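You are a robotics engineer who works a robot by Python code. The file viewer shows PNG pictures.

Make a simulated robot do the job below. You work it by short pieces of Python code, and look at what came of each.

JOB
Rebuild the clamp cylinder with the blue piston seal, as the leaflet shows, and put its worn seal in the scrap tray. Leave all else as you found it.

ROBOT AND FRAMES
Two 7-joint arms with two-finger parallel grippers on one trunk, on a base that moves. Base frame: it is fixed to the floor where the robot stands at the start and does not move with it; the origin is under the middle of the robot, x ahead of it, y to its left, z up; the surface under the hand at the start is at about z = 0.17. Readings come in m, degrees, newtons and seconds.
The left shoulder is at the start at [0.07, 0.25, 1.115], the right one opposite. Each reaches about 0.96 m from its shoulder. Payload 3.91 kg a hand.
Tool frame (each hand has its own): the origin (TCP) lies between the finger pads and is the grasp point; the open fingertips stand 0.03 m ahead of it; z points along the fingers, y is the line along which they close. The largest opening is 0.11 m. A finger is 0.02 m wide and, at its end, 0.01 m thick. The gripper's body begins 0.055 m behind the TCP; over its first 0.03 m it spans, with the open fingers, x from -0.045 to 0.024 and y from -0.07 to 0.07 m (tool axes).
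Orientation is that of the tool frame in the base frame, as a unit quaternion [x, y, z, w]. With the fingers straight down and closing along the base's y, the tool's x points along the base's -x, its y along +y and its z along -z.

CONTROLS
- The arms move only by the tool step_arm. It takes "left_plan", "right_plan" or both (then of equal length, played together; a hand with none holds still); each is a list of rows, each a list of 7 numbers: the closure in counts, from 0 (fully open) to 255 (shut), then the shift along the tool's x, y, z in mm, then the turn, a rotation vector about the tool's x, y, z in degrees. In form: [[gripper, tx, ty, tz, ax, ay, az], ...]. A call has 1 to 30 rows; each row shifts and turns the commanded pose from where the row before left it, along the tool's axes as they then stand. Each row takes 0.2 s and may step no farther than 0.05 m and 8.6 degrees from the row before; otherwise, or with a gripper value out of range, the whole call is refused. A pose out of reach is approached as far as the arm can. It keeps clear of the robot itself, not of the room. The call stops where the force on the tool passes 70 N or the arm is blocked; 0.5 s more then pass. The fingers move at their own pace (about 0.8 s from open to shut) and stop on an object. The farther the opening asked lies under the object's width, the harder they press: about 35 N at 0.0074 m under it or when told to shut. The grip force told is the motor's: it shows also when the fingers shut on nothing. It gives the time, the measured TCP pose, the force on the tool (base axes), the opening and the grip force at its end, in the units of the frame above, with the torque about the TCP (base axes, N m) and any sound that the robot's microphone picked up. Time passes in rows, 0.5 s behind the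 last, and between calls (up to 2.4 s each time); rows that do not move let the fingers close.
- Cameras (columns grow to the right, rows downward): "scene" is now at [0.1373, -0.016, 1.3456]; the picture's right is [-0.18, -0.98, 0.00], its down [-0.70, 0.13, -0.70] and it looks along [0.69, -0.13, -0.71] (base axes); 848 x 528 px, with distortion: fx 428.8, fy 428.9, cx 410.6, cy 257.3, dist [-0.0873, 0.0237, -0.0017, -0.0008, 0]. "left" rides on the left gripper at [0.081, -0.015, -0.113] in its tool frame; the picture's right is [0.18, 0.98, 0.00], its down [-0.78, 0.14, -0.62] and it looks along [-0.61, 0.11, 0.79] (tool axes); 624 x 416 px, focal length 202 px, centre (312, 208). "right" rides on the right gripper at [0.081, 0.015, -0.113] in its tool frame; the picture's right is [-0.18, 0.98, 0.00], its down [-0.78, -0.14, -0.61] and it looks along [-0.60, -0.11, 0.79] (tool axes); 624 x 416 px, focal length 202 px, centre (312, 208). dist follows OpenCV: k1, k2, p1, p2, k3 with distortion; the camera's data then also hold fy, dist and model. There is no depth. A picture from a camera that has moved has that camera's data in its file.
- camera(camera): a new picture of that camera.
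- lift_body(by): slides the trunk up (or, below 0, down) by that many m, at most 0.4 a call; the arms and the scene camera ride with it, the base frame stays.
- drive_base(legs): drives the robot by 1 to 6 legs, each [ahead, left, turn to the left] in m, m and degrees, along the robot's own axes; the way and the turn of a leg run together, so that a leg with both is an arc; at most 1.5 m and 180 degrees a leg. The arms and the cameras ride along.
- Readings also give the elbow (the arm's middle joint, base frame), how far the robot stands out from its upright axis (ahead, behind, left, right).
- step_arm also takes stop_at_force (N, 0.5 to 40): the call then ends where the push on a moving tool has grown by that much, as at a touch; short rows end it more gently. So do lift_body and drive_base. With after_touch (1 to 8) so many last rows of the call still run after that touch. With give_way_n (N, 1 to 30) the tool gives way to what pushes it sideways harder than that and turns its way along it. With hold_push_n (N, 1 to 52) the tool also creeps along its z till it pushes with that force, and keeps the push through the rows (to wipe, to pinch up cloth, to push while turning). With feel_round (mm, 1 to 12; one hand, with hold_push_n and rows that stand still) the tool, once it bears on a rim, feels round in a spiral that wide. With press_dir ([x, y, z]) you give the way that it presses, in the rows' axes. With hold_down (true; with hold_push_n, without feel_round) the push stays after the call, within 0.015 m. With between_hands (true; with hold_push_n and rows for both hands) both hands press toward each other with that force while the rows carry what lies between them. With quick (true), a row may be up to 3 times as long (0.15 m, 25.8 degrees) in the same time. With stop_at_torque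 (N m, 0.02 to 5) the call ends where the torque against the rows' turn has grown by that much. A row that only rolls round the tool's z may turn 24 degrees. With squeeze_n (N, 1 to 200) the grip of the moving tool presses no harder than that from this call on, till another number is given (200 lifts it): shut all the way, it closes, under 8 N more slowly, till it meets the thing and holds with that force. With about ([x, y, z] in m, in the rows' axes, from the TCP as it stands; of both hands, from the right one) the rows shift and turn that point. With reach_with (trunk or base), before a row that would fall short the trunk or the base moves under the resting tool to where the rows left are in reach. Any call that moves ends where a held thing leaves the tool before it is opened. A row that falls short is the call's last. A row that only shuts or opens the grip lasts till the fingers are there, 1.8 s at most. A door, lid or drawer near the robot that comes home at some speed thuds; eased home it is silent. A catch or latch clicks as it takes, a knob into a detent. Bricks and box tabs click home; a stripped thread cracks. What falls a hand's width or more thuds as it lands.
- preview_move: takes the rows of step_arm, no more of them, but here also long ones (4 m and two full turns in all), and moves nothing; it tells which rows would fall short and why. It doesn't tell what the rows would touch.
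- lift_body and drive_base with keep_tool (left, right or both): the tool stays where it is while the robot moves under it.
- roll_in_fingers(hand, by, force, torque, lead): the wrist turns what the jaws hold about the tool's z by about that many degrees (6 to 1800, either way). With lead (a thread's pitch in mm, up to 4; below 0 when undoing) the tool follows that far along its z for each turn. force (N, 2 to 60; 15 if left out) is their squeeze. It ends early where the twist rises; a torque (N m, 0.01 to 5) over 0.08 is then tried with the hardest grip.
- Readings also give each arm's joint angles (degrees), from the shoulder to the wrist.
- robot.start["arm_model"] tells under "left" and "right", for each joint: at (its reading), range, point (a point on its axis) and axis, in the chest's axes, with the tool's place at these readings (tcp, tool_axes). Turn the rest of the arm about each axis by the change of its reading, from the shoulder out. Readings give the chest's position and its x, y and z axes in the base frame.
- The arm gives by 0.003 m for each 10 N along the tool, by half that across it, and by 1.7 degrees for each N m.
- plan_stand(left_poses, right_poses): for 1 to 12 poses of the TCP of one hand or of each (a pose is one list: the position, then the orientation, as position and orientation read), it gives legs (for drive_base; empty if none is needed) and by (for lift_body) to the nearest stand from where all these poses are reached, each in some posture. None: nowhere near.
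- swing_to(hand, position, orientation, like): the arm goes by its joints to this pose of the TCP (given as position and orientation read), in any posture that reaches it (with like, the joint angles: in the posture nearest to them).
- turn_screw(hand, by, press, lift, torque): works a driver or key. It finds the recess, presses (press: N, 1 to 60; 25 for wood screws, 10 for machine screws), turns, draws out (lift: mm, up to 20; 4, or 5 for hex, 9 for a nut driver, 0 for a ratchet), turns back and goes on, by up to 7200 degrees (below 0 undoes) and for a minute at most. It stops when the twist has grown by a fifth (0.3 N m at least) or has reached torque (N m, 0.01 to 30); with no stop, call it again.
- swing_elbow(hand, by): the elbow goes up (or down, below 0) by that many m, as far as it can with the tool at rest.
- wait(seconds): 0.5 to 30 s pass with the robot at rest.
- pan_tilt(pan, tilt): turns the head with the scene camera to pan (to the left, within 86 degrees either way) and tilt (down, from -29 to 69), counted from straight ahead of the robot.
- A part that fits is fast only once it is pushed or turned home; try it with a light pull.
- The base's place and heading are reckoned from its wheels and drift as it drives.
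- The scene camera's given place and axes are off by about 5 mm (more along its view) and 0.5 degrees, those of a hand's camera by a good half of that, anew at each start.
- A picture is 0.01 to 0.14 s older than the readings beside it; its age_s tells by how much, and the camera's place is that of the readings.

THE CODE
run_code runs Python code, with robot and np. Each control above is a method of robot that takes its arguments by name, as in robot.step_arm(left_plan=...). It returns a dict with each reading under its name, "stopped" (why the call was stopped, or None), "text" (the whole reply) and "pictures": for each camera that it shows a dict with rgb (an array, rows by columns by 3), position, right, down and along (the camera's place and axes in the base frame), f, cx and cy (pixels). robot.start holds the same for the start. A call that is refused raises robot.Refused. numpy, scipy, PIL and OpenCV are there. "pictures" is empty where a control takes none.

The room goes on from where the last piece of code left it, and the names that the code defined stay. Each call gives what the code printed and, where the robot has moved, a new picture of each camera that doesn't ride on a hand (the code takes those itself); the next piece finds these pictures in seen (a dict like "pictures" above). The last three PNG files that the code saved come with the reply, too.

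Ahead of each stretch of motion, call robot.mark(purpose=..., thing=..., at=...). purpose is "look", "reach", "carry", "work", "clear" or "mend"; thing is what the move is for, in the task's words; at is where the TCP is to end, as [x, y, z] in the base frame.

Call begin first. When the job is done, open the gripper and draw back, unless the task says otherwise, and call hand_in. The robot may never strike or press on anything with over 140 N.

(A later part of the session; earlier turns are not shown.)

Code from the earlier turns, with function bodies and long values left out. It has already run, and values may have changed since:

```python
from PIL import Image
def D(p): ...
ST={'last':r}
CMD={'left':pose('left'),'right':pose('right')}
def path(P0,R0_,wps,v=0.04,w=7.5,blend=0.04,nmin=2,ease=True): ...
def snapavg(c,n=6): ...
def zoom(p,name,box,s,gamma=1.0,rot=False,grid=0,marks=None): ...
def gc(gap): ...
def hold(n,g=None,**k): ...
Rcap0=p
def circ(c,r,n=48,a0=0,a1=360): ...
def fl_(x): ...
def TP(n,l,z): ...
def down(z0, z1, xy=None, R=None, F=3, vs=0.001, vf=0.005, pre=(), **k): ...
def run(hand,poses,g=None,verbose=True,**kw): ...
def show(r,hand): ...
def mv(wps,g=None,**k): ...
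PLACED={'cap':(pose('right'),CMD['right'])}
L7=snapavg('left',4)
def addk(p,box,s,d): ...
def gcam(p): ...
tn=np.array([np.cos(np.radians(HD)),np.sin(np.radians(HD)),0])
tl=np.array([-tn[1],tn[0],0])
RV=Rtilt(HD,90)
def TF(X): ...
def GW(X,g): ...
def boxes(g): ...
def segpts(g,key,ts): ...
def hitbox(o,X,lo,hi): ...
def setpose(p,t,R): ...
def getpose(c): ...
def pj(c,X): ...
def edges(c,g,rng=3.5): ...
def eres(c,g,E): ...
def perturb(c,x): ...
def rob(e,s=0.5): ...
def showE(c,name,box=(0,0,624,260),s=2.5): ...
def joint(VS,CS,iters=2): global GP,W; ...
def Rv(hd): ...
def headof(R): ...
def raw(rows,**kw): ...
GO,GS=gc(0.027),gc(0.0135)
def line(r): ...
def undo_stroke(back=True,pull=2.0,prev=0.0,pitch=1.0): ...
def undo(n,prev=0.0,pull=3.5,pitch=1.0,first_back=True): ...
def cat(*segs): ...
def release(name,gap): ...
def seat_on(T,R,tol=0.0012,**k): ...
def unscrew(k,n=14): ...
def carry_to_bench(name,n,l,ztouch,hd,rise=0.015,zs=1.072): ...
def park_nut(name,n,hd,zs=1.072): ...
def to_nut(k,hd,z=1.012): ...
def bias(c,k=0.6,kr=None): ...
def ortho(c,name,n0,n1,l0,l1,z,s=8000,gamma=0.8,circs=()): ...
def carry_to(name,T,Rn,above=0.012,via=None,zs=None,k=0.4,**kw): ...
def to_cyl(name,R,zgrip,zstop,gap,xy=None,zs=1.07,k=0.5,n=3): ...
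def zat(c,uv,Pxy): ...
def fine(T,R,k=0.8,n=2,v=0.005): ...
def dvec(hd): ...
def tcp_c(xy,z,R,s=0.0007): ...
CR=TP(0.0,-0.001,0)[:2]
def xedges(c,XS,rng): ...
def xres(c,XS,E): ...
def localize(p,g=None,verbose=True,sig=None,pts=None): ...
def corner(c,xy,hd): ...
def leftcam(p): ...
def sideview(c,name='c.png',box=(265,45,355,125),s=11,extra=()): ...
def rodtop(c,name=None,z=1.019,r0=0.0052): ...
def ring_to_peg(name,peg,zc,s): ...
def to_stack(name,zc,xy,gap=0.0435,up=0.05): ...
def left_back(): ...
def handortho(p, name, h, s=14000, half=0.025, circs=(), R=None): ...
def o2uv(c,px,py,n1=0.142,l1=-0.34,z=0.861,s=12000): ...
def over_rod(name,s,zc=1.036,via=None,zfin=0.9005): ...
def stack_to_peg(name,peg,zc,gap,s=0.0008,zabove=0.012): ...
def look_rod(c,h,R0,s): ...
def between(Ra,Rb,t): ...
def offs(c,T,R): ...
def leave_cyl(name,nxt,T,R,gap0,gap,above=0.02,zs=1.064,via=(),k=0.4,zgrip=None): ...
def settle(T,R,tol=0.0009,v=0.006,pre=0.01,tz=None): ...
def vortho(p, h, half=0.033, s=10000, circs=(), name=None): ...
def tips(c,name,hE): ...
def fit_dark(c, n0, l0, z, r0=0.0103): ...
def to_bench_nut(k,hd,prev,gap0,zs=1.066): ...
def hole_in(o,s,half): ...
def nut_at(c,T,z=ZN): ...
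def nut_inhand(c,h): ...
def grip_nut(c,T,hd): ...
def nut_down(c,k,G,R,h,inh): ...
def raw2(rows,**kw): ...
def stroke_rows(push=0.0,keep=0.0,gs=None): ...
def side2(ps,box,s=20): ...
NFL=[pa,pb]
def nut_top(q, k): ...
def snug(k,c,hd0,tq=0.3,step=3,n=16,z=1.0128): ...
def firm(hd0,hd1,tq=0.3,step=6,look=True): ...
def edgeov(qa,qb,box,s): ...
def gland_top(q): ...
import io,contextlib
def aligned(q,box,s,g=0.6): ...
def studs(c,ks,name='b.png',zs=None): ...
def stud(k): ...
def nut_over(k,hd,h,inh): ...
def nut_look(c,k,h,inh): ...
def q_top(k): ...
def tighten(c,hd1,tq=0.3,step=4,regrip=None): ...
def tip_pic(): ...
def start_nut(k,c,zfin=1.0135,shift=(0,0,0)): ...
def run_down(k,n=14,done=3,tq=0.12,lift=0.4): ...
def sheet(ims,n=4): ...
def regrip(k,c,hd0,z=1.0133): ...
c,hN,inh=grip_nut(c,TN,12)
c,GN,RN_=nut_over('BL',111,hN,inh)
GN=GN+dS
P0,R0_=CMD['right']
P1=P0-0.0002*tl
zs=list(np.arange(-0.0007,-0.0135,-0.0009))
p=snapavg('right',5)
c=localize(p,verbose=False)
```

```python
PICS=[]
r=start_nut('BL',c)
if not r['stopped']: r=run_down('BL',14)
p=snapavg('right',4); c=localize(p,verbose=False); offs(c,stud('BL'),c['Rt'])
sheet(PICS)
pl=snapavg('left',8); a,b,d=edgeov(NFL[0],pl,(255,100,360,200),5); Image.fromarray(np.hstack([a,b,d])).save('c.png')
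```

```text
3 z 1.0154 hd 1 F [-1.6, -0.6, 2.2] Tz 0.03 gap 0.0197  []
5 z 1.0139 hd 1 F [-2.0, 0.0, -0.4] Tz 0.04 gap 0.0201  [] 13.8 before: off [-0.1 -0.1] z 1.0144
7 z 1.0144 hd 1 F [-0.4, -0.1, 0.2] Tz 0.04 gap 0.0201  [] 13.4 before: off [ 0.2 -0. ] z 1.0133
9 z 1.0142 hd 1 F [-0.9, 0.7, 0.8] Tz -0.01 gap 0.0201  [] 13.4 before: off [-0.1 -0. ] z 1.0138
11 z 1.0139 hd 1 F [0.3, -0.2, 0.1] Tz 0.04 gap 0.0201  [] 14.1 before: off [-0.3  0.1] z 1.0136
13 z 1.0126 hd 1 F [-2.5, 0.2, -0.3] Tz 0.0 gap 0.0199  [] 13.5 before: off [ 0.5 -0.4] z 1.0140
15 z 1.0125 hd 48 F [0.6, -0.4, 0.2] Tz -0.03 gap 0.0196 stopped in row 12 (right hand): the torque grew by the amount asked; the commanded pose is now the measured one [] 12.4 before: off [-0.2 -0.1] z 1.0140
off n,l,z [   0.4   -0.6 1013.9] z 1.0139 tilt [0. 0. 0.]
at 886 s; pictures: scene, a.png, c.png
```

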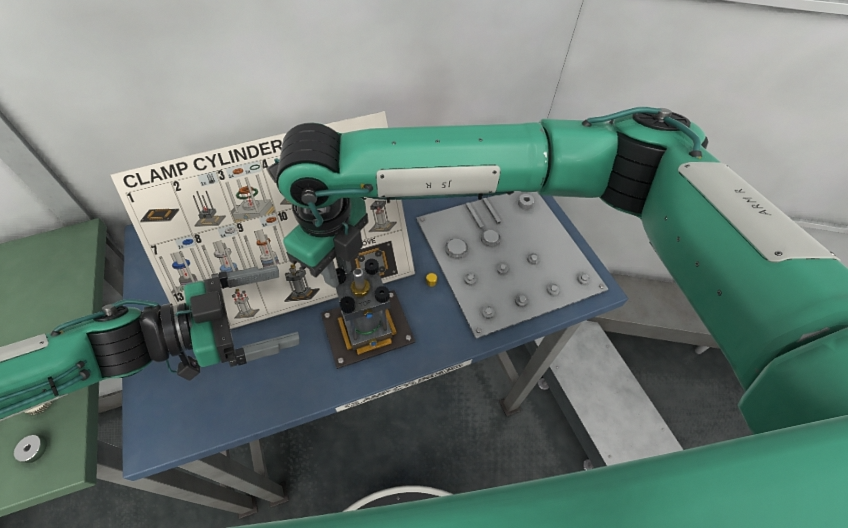

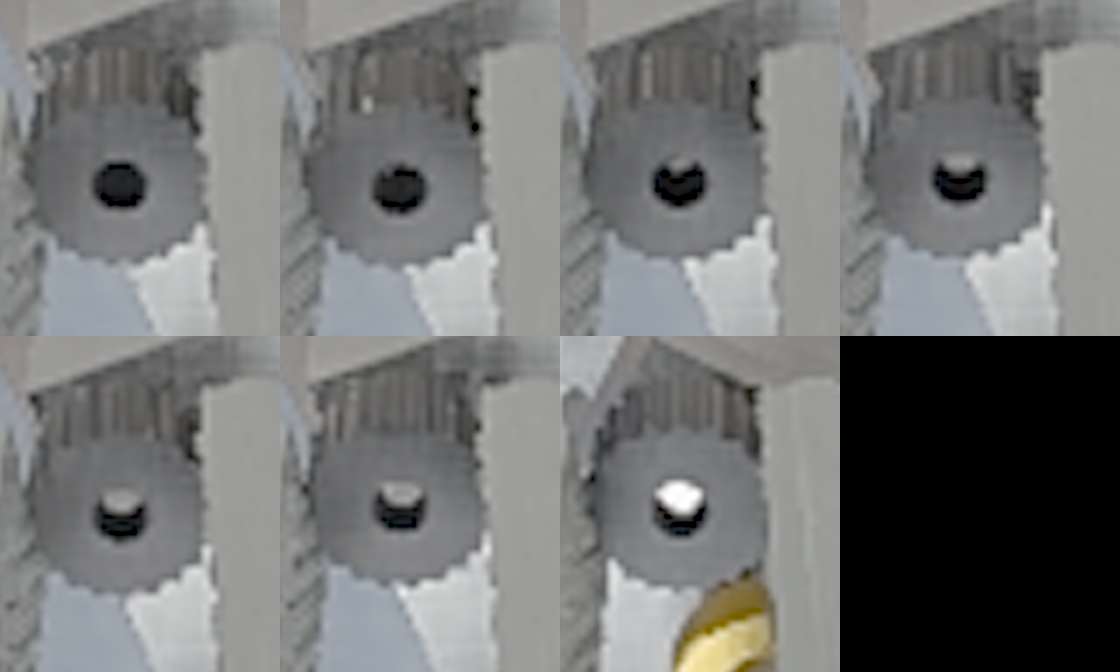

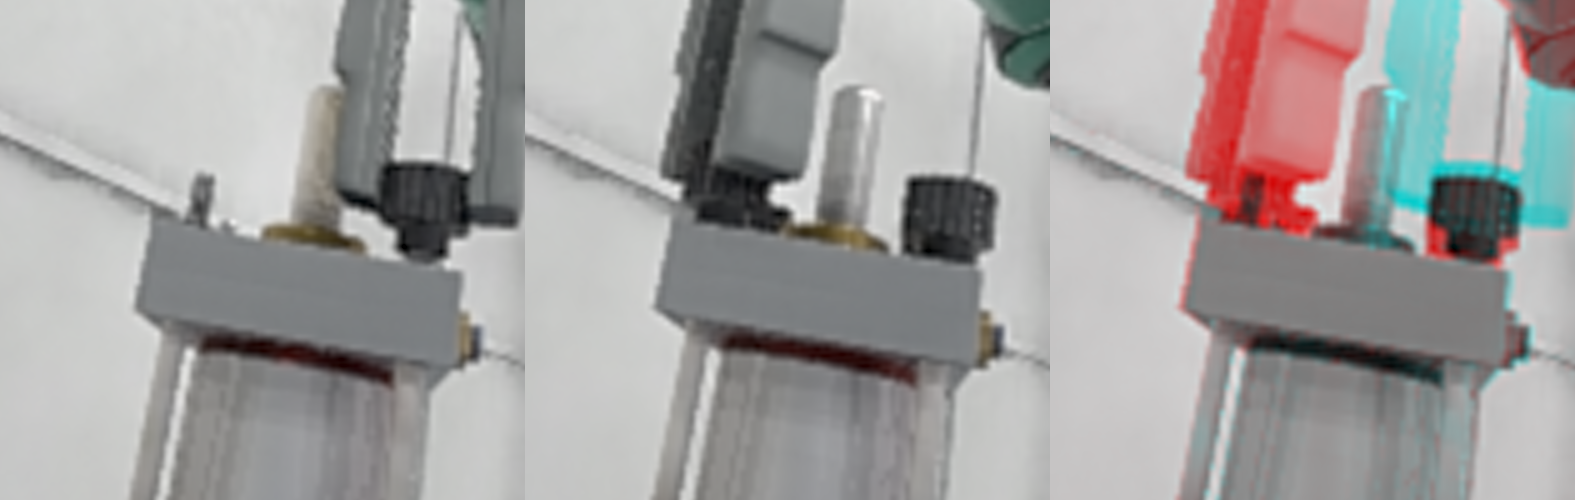

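```python
r=regrip('BL',c,105)
r,c=tighten(c,2); offs(c,stud('BL'),c['Rt'])
studs(c,['FL','FR','BL','BR'],zs=[0.9903]*4)
```

```text
z 1.0137 hd 47 F [-0.3, 0.1, -0.8] Tz -0.05 gap 0.0192 stopped in row 16 (right hand): the torque grew by the amount asked; the commanded pose is now the measured one [] 30.5 turned 58.6
off n,l,z [   0.6   -0.5 1013.9] z 1.0139 tilt [0. 0. 0.]
at 895 s; pictures: scene, a.png, c.png, b.png
```

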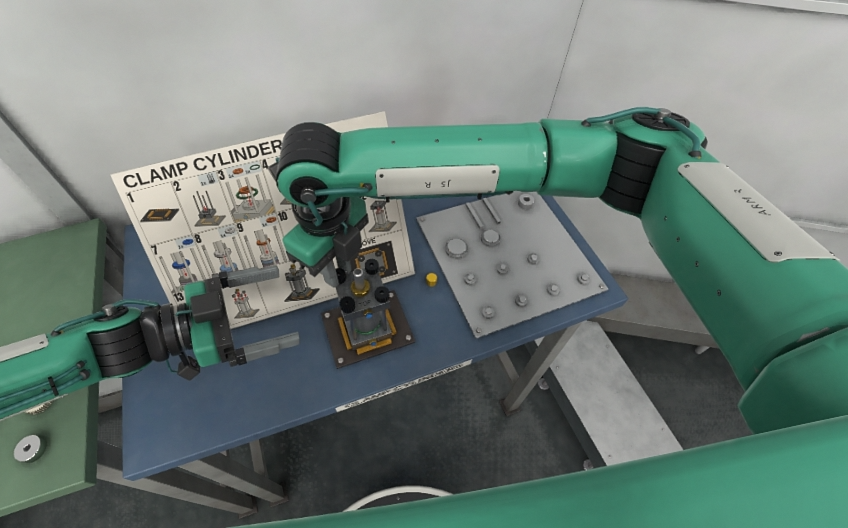

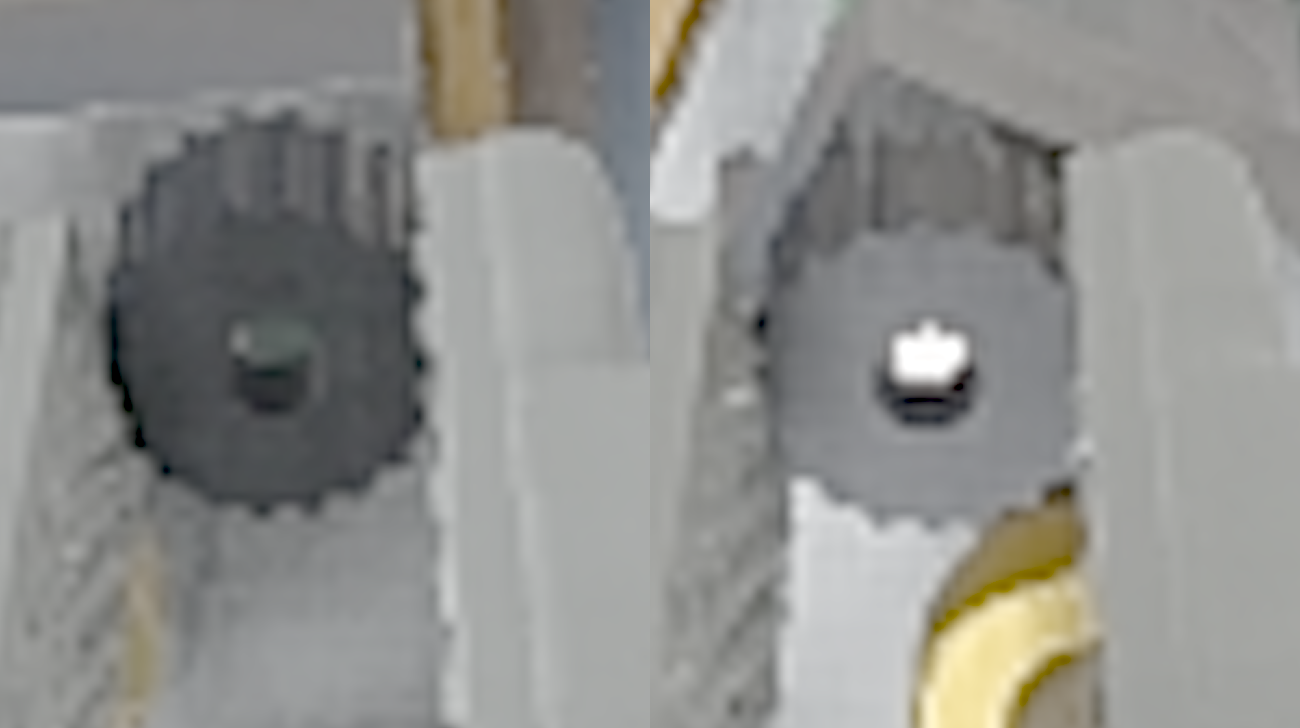

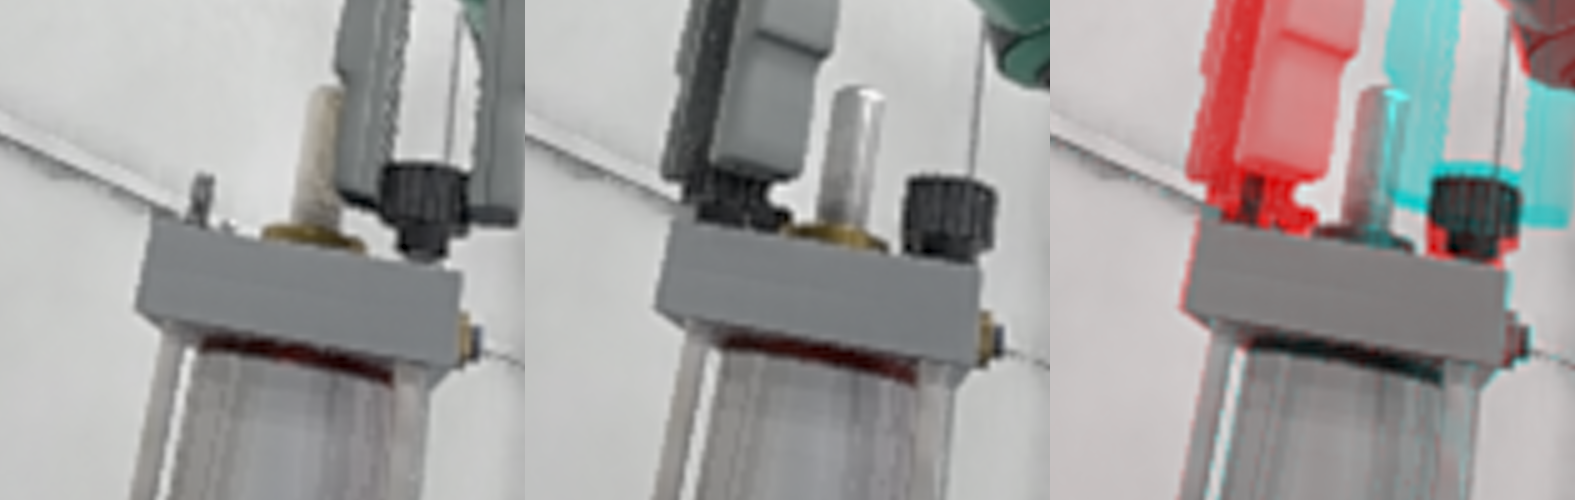

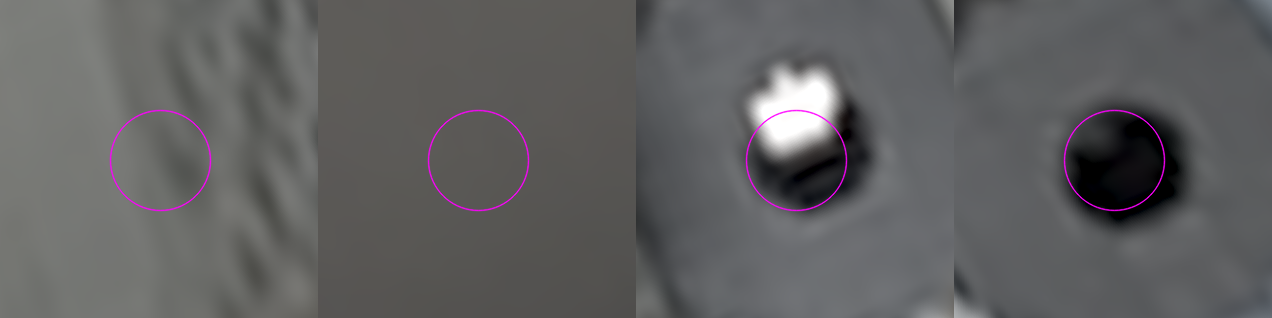

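```python
CMD['right']=(c['tcp'].copy(),c['Rt']); P0,R0_=CMD['right']
robot.mark(purpose="clear",thing="thumb nut",at=[P0[0],P0[1],1.058])
r=hold(1,g=GO,verbose=False)
SH=0.0002*tn-0.0003*tl; R=Rv(200); T=stud('FL')+[0,0,1.0133]-R.apply([0,-0.0004,0])
robot.mark(purpose="reach",thing="thumb nut",at=T.tolist())
wps=[(np.r_[P0[:2],1.062],Rv(75)),(np.r_[T[:2],1.062],Rv(165)),(np.r_[T[:2],1.028],R)]
r=mv(wps,v=0.02,w=8.4,blend=[0.008,0.008])
p=snapavg('right',5); c=localize(p); print(bias(c,0.6))
studs(c,['FL','FR','BL','BR'],zs=[0.9903]*4)
zoom(p,'a.png',(272,130,352,220),10,0.6)
```

```text
t 900.2 stopped False | pos [0.4601 0.2721 1.0272] head -159.6 el 90.3 | F [-1.1, -0.2, 0.7] T [0.01, 0.03, -0.03] gap 0.0273 grip 0.1 | J [  82   15  -97  109 -101   84 -106] chest z 1.3218
   meas-cmd mm [ 1.3 -2.3 -0.8] deg [ 0.27 -0.19  0.39]
loc 374 n 286 mad 0.08 tcp [0.459  0.2739 1.0275] true-read [-1.1  1.8  0.3] sd [0.4 0.3 0.4]
[ 0.21 -0.49 -0.52  0.34 -0.21  0.28]
at 900 s; pictures: scene, b.png, a.png
```

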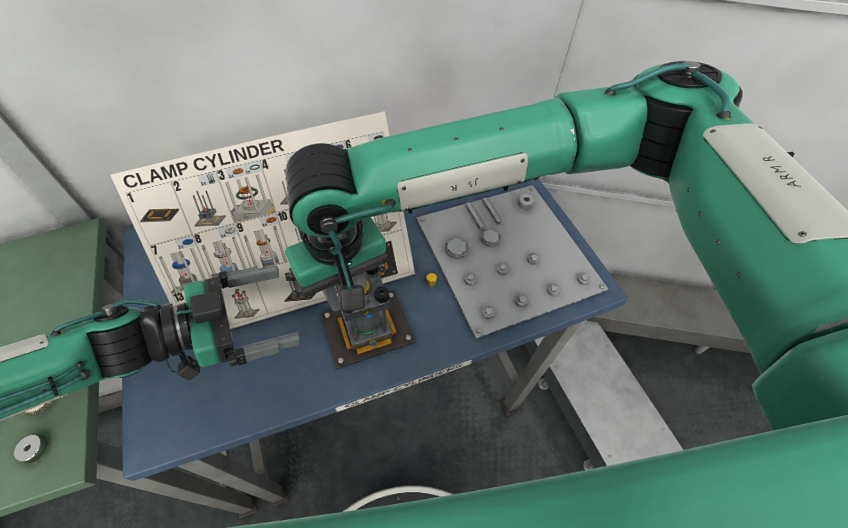

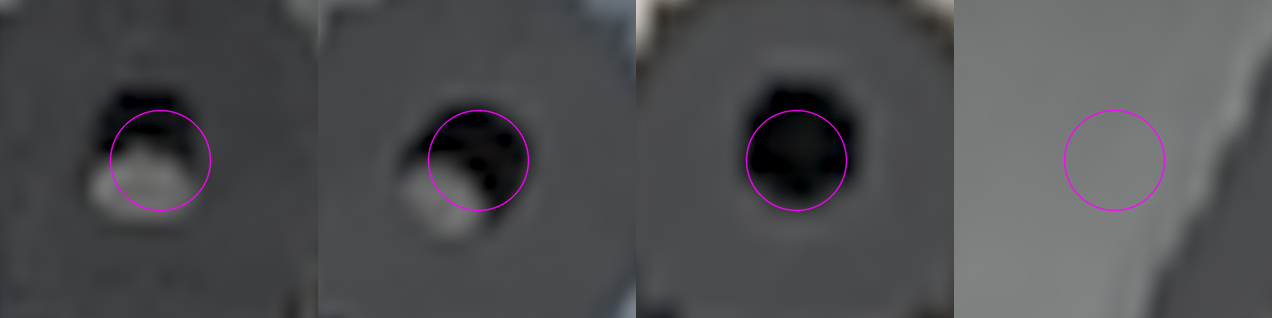

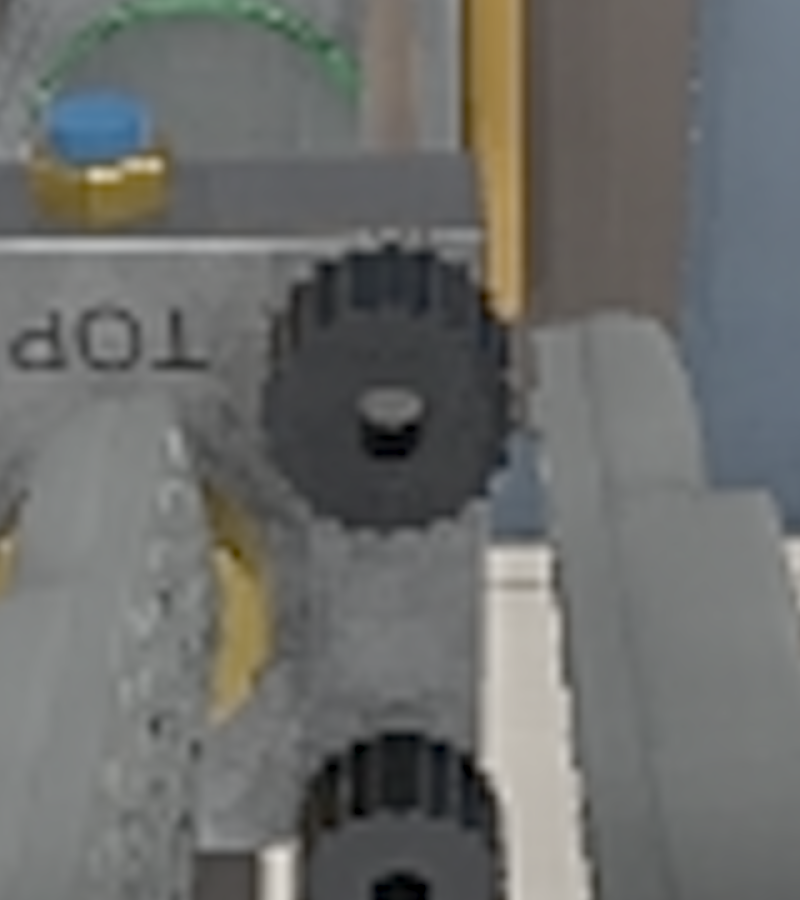

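```python
SH=0.0004*tn+0.0007*tl; T=stud('FL')+[0,0,1.0133]-R.apply([0,-0.0004,0])
r=mv([(T+[0,0,0.008],R),(T,R)],v=0.005,blend=0.003,verbose=False)
p=snapavg('right',4); c=localize(p,verbose=False); offs(c,T,R)
robot.mark(purpose="work",thing="thumb nut",at=T.tolist())
if np.linalg.norm(c['tcp']-T)>0.0013:
    bias(c,0.8); r=mv([(T,R)],v=0.003,verbose=False); p=snapavg('right',4); c=localize(p,verbose=False); offs(c,T,R)
r,c=tighten(c,92,step=5); offs(c,stud('FL'),c['Rt']); print(q_top('FL'))
```

```text
off n,l,z [-0.5  0.2  0.7] z 1.0140 tilt [-0.22 -0.06  0.17]
z 1.0137 hd 119 F [0.7, 0.0, 0.4] Tz -0.08 gap 0.0193 stopped in row 17 (right hand): the torque grew by the amount asked; the commanded pose is now the measured one [] 27.6 turned 80.7
off n,l,z [   0.6   -0.  1013.3] z 1.0133 tilt [0. 0. 0.]
(np.float64(989.6), 979.2)
at 907 s; pictures: scene, a.png, c.png
```

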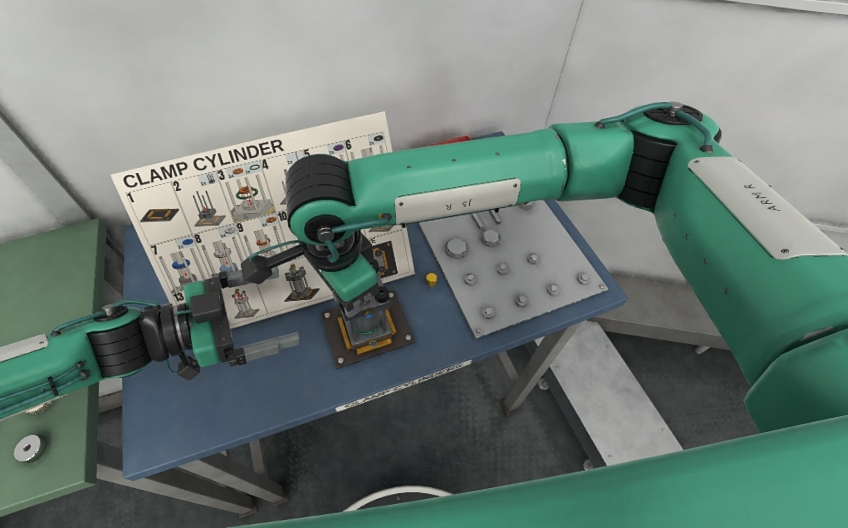

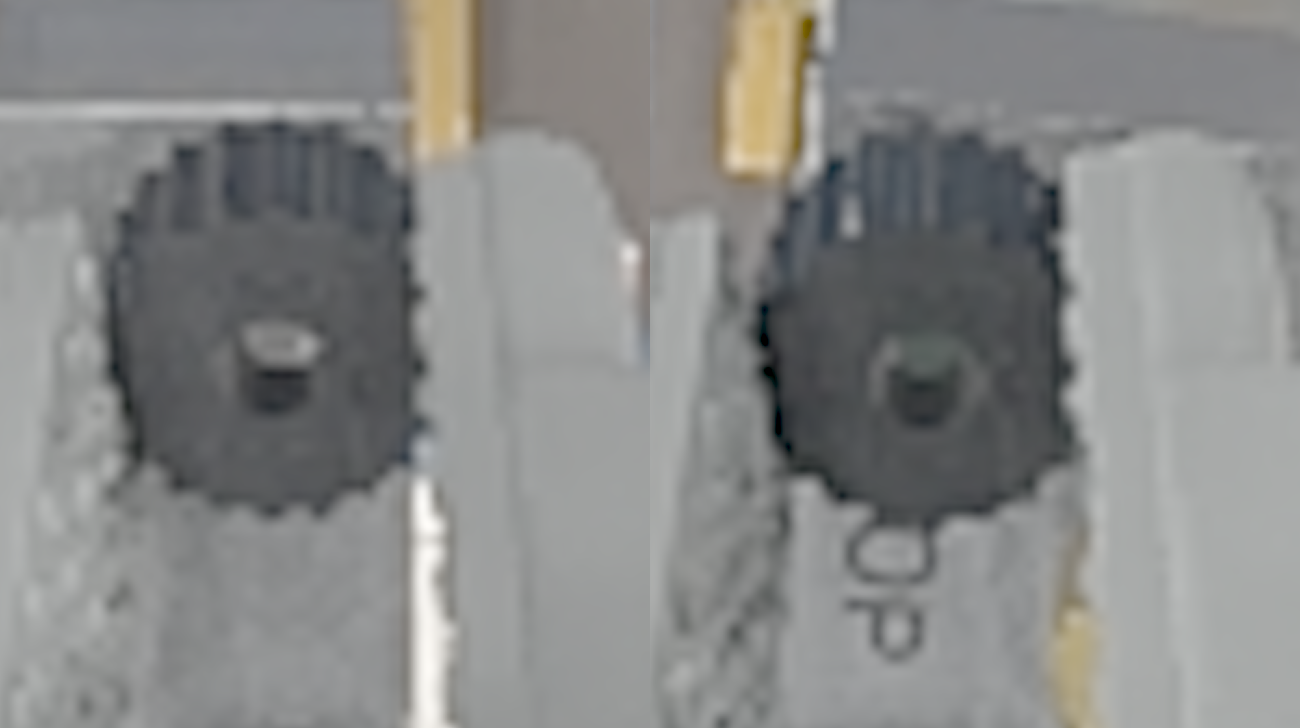

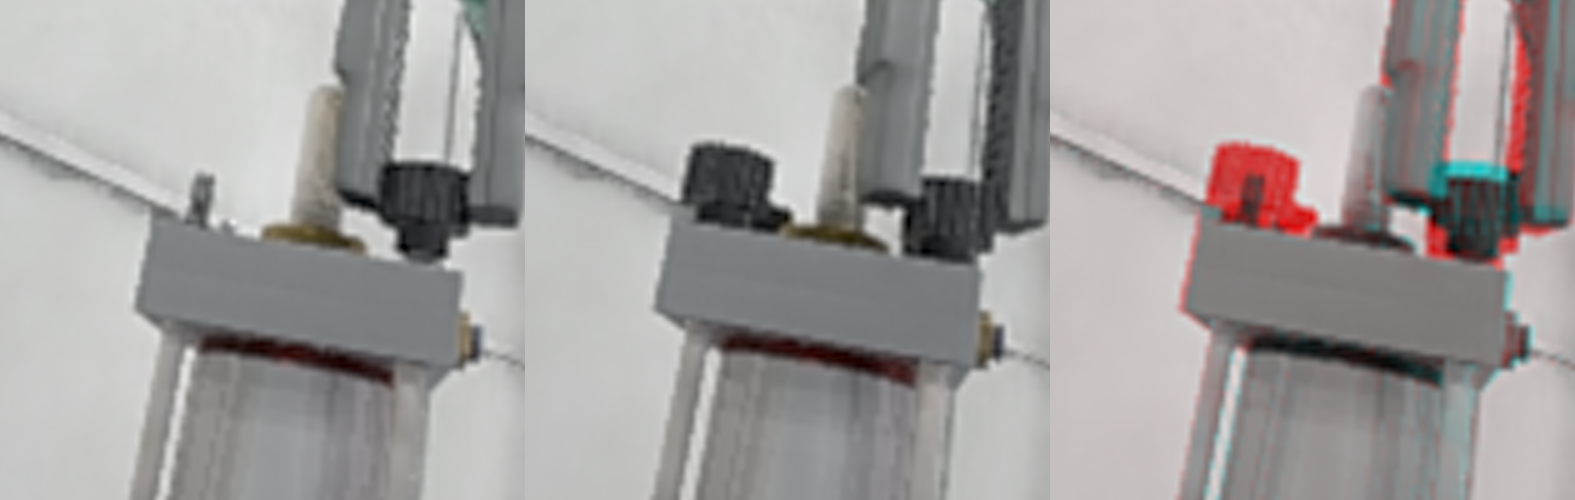

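```python
CMD['right']=(c['tcp'].copy(),c['Rt']); P0,R0_=CMD['right']
robot.mark(purpose="clear",thing="thumb nut",at=[P0[0],P0[1],1.066])
r=hold(1,g=GO,verbose=False)
TY=np.r_[PLACED['cap'][1][0][:2],0.8735]; ny,ly,_=TF(TY); print(ny,ly)
robot.mark(purpose="reach",thing="yellow rod cap",at=TY.tolist())
wps=[(np.r_[P0[:2],1.072],R0_),(TP(0.035,-0.143,1.06),Rv(20)),(TY+[0,0,0.11],RV),(TY+[0,0,0.022],RV)]
ps=path(P0,R0_,wps,v=0.04,w=8.4,blend=[0.012,0.03,0.03])
gs=[GO if np.linalg.norm(P_[:2]-P0[:2])<0.03 else gc(0.031) for P_,_ in ps]
r=run('right',ps,gs); p=snapavg('right',5); c=localize(p); print(bias(c,0.45)); Y1=c
o1=ortho(c,None,ny-0.018,ny+0.018,ly-0.018,ly+0.018,0.856,s=17000,gamma=0.9,circs=[(ny,ly,0.0095)])
Image.fromarray(o1).save('a.png')
pl=snapavg('left',8)
with contextlib.redirect_stdout(io.StringIO()): tops=[nut_top(pl,k) for k in('FL','BL','BR')]
print(tops,gland_top(pl))
Image.fromarray(np.vstack([aligned(q,(255,135,345,200),9) for q in (pl,L7)])).save('c.png')
ps=snapavg('scene',5); zoom(ps,'b.png',(310,250,470,380),6,0.9)
```

```text
0.051750338843167536 -0.14309053927362686
t 912.0 stopped False | pos [0.5695 0.1262 0.8949] head 12.3 el 90.0 | F [0.3, 0.3, -0.2] T [-0.01, 0.03, 0.02] gap 0.0313 grip 0.1 | J [  62   30  -86   94 -115   81   52] chest z 1.3223
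   meas-cmd mm [ 0.3  0.7 -0.6] deg [0.34 0.04 0.19]
loc 380 n 160 mad 0.12 tcp [0.5697 0.127  0.896 ] true-read [0.2 0.8 1.1] sd [0.2 0.2 0.2]
[ 0.48  1.44  0.51  0.38 -0.01  0.16]
[np.float64(994.0), np.float64(1002.0), np.float64(995.5)] 985.1
at 912 s; pictures: scene, a.png, c.png, b.png
```

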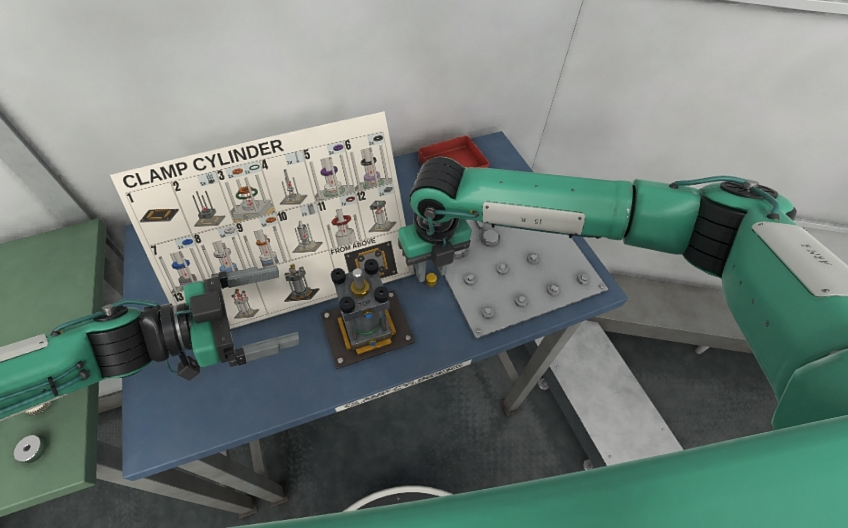

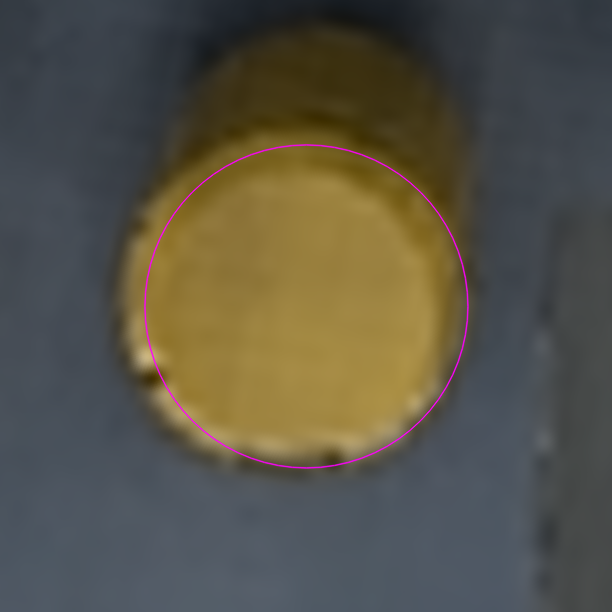

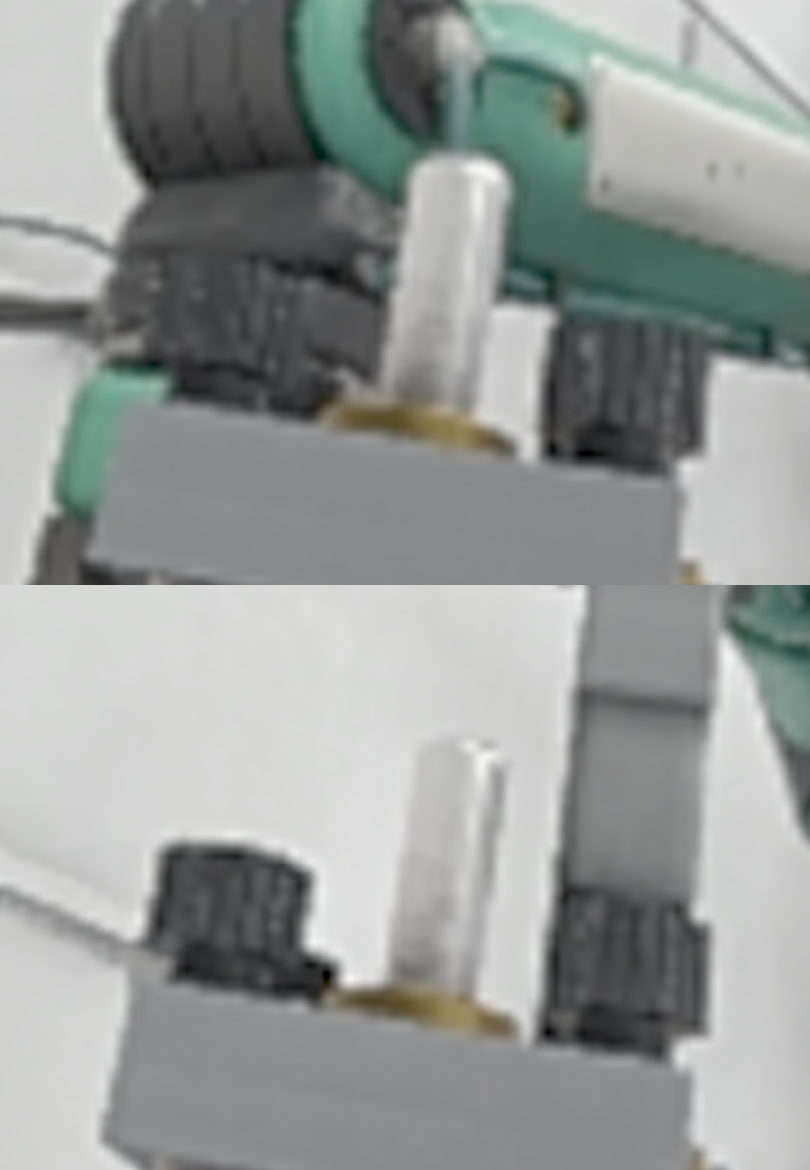

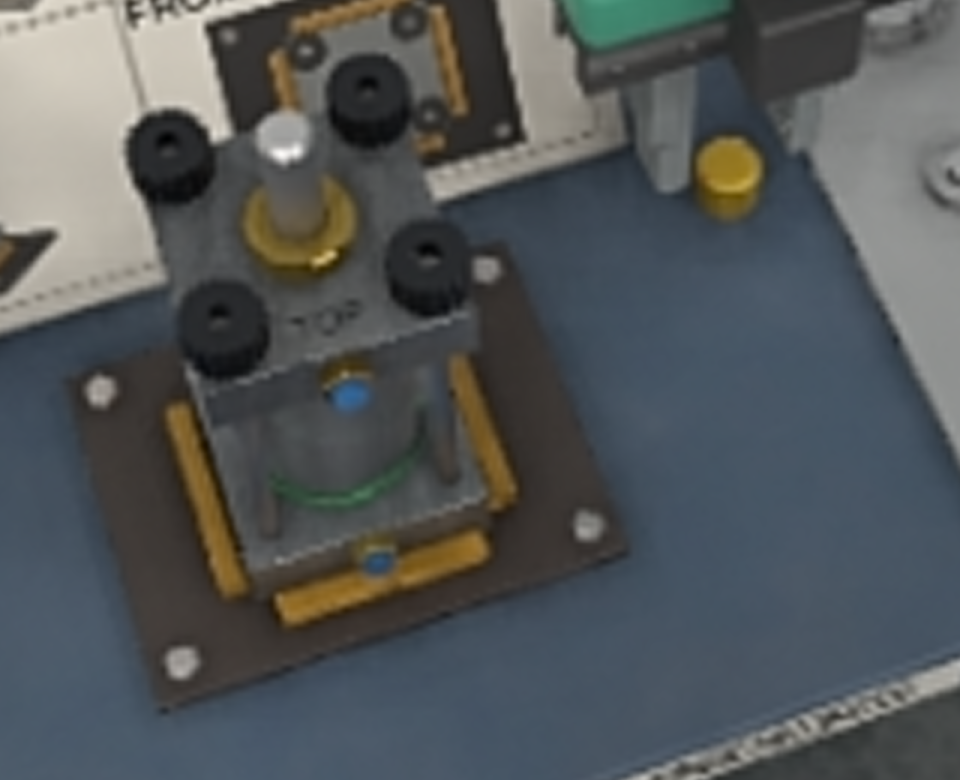

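```python
TY=TP(ny+0.0002,ly+0.0008,0.8733)
c=settle(TY,RV,tol=0.0013,tz=0.0012,pre=0.01)
r=hold(1,g=255,squeeze_n=200); p=snapavg('right',5); c=localize(p); offs(c,TY,RV); Y2=c
hY=c['tcp'][2]-0.856; print(hY)
o1=vortho(c,hY,half=0.018,s=17000,circs=[(0,-0.0004,0.01)]); o2=vortho(Rcap0,Rcap0['state']['right_position'][2]-1.0235,half=0.018,s=17000,circs=[(0,-0.0004,0.01)]) if 'f32' in Rcap0 else 0*o1
Image.fromarray(np.hstack([o1,o2])).save('a.png')
```

```text
off n,l,z [1.1 0.2 0.6] z 0.8739 tilt [-0.23  0.03  0.33]
t 913.9 stopped False | pos [0.5692 0.1269 0.874 ] head 12.4 el 90.2 | F [0.4, 0.3, -0.5] T [-0.01, -0.01, -0.01] gap 0.0189 grip 34.7 | J [  60   29  -87   91 -117   79   52] chest z 1.3223
   meas-cmd mm [-0.   0.5  0.7] deg [-0.47  0.07  0.3 ]
loc 384 n 125 mad 0.11 tcp [0.5701 0.1266 0.874 ] true-read [ 0.9 -0.3  0. ] sd [0.2 0.2 0.3]
off n,l,z [0.9 0.  0.7] z 0.8740 tilt [-0.29  0.05  0.34]
0.018047989640374795
at 914 s; pictures: scene, a.png
```

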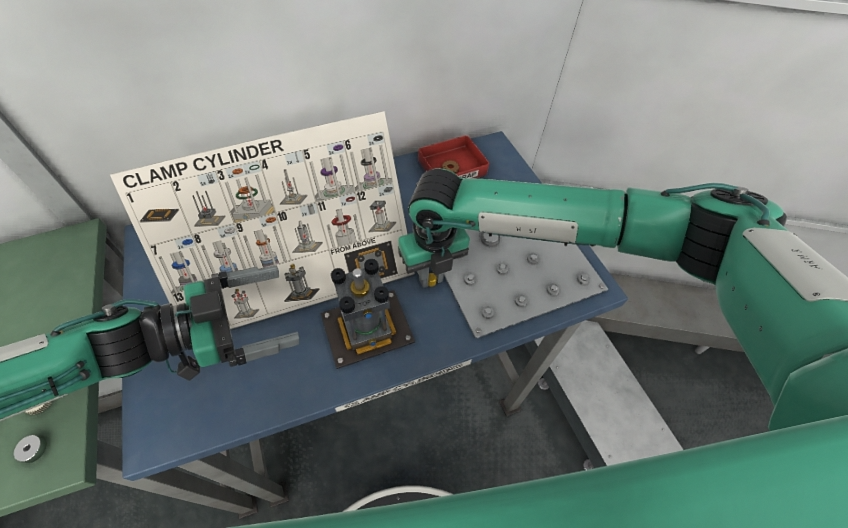

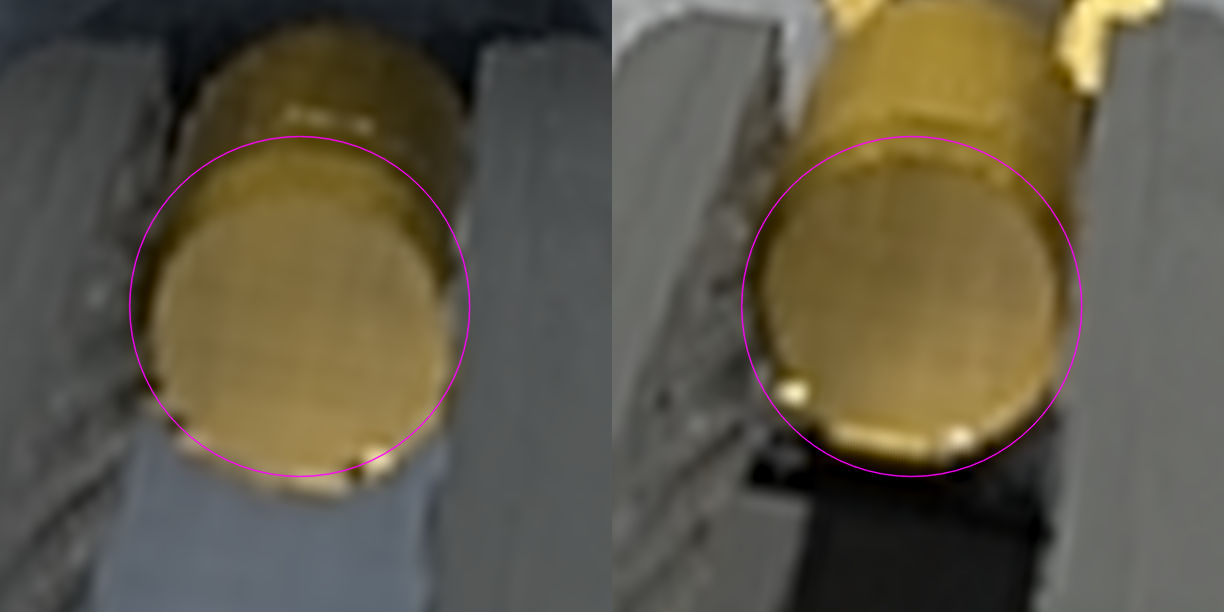

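```python
inh=np.array([-0.0011,-0.0004,0]); RODC=np.r_[CR,0]+0.0006*tn+0.0003*tl
GY=RODC-RV.apply(inh); GY[2]=1.019+0.0156+hY
robot.mark(purpose="carry",thing="yellow rod cap",at=[GY[0],GY[1],1.0235+hY])
P0=CMD['right'][0]
wps=[(P0+[0,0,0.14],RV),(TP(0.012,-0.10,1.08),RV),(np.r_[GY[:2],1.083],RV),(GY+[0,0,0.016],RV)]
r=mv(wps,v=0.04,blend=[0.04,0.035,0.01])
p=snapavg('right',5); c=localize(p); offs(c,GY+[0,0,0.016],RV); Y3=c
def cap_look(c):
    nr,lr,_=TF(RODC)
    o1=ortho(c,None,-0.02,0.02,-0.02,0.02,1.019,s=15000,circs=[(nr,lr,0.0052),(nr,lr,0.007)]); o2=ortho(c,None,-0.02,0.02,-0.02,0.02,0.980,s=15000,circs=[(nr,lr,0.014),(nr,lr,0.007)])
    Image.fromarray(np.hstack([o1,o2])).save('a.png')
    pl=snapavg('left',6); cl=leftcam(pl); C_=c['tcp']+c['Rt'].apply(inh+[0,0,hY+0.0156])
    zoom(pl,'c.png',(275,165,325,215),18,0.7,rot=True,marks=[pj(cl,e)[0] for e in (circ(C_,0.009),circ(RODC+[0,0,1.017],0.007))])
cap_look(c)
```

```text
t 916.7 stopped False | pos [0.4885 0.2544 1.0692] head 12.4 el 90.2 | F [0.1, 0.6, -0.5] T [0.0, 0.01, -0.02] gap 0.0189 grip 35.2 | J [  73   17  -81  107 -104   98   75] chest z 1.3212
   meas-cmd mm [-2.   0.5  0.6] deg [-0.47  0.07  0.3 ]
loc 385 n 316 mad 0.07 tcp [0.4887 0.2538 1.0679] true-read [ 0.2 -0.6 -1.3] sd [0.6 0.3 0.4]
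off n,l,z [-1.7  0.3 -0.8] z 1.0679 tilt [-0.35  0.07  0.22]
left shift [-0.18 -0.06]
at 917 s; pictures: scene, a.png, c.png
```

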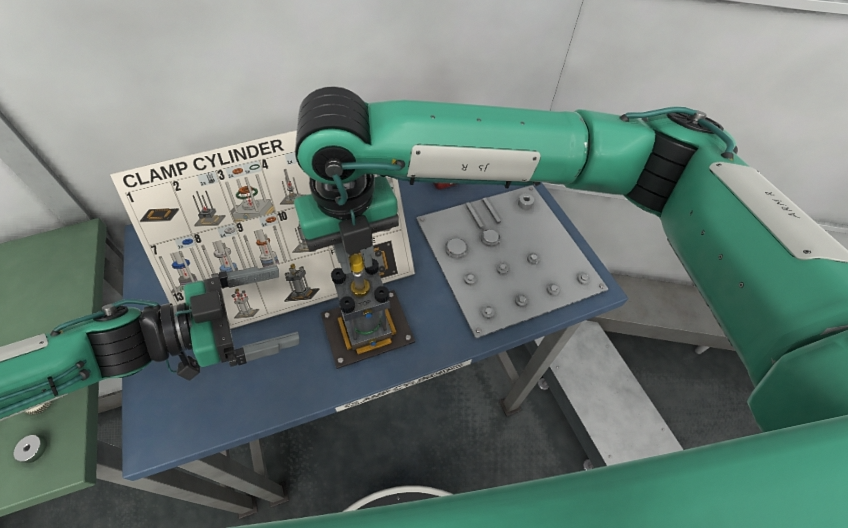

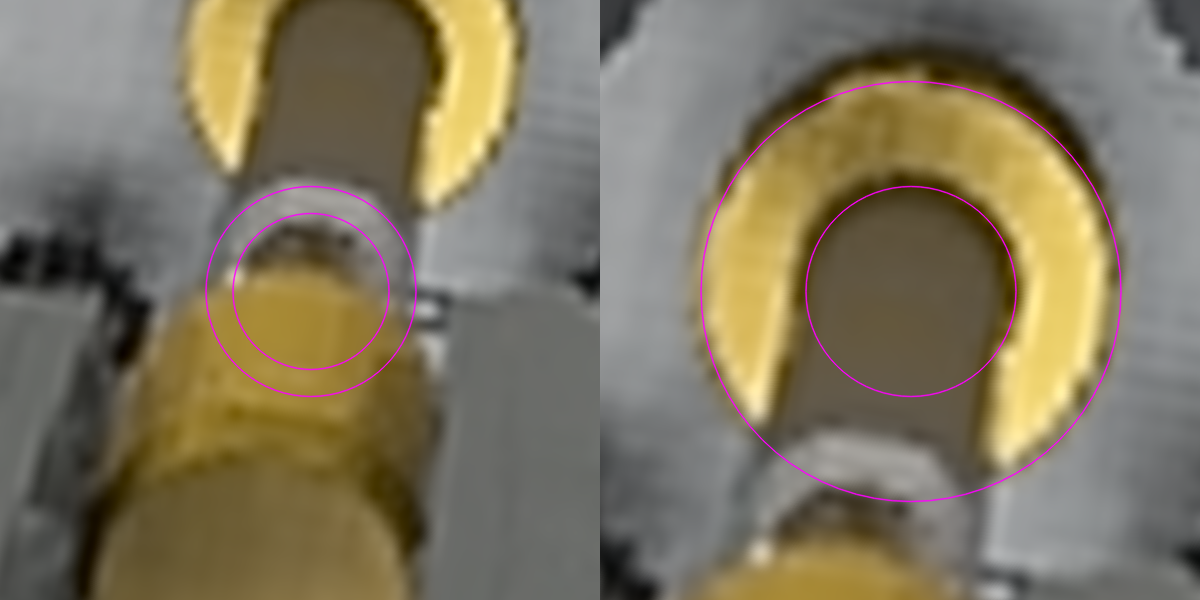

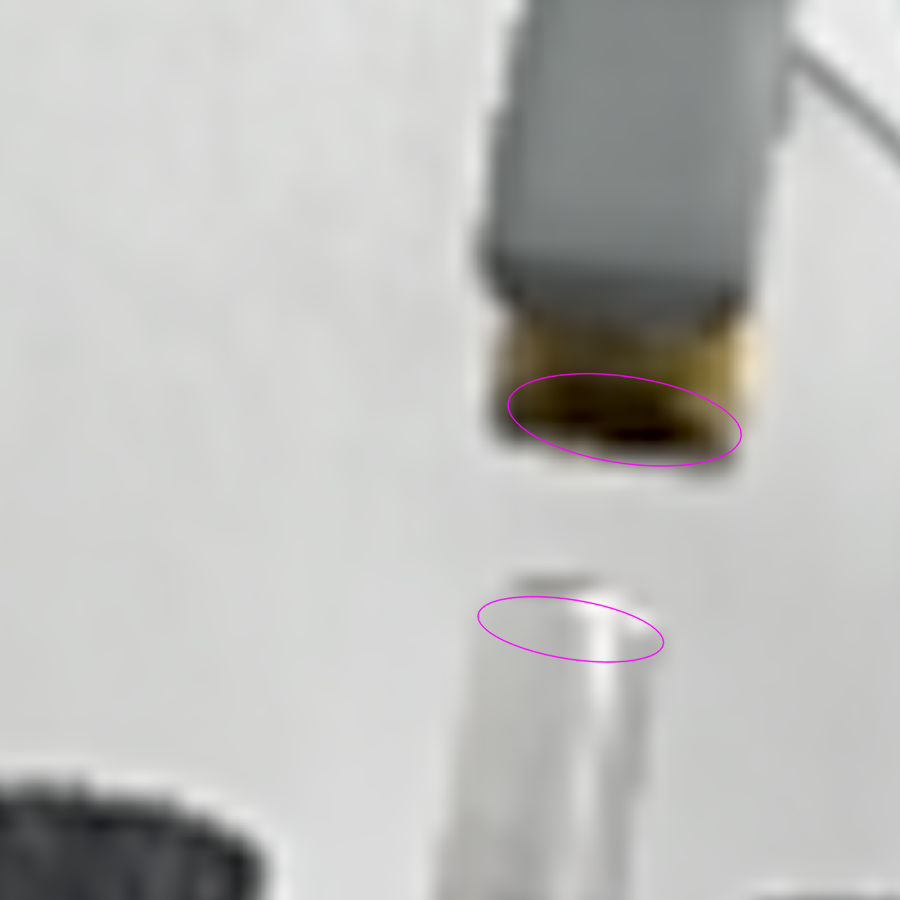

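```python
import inspect
print(bias(c,0.55))
robot.mark(purpose='carry',thing='yellow rod cap',at=[float(GY[0]),float(GY[1]),1.0415])
r=mv([(GY+[0,0,0.003],RV)],v=0.006,nmin=3,verbose=False); print(line(r))
Y4=snapavg('right',6); c=localize(Y4); offs(c,GY+[0,0,0.003],RV); cap_look(c)
```

```text
[-1.77 -0.06 -0.78 -0.35  0.07  0.22]
z 1.0568 hd 12 F [-0.1, 0.1, 0.1] Tz 0.02 gap 0.0189  []
loc 387 n 318 mad 0.08 tcp [0.4896 0.2542 1.0558] true-read [-1.2 -0.6 -1. ] sd [0.5 0.4 0.4]
off n,l,z [-0.8  0.5  0.2] z 1.0558 tilt [0.1  0.18 0.23]
left shift [-0.45  0.23]
at 918 s; pictures: scene, a.png, c.png
```

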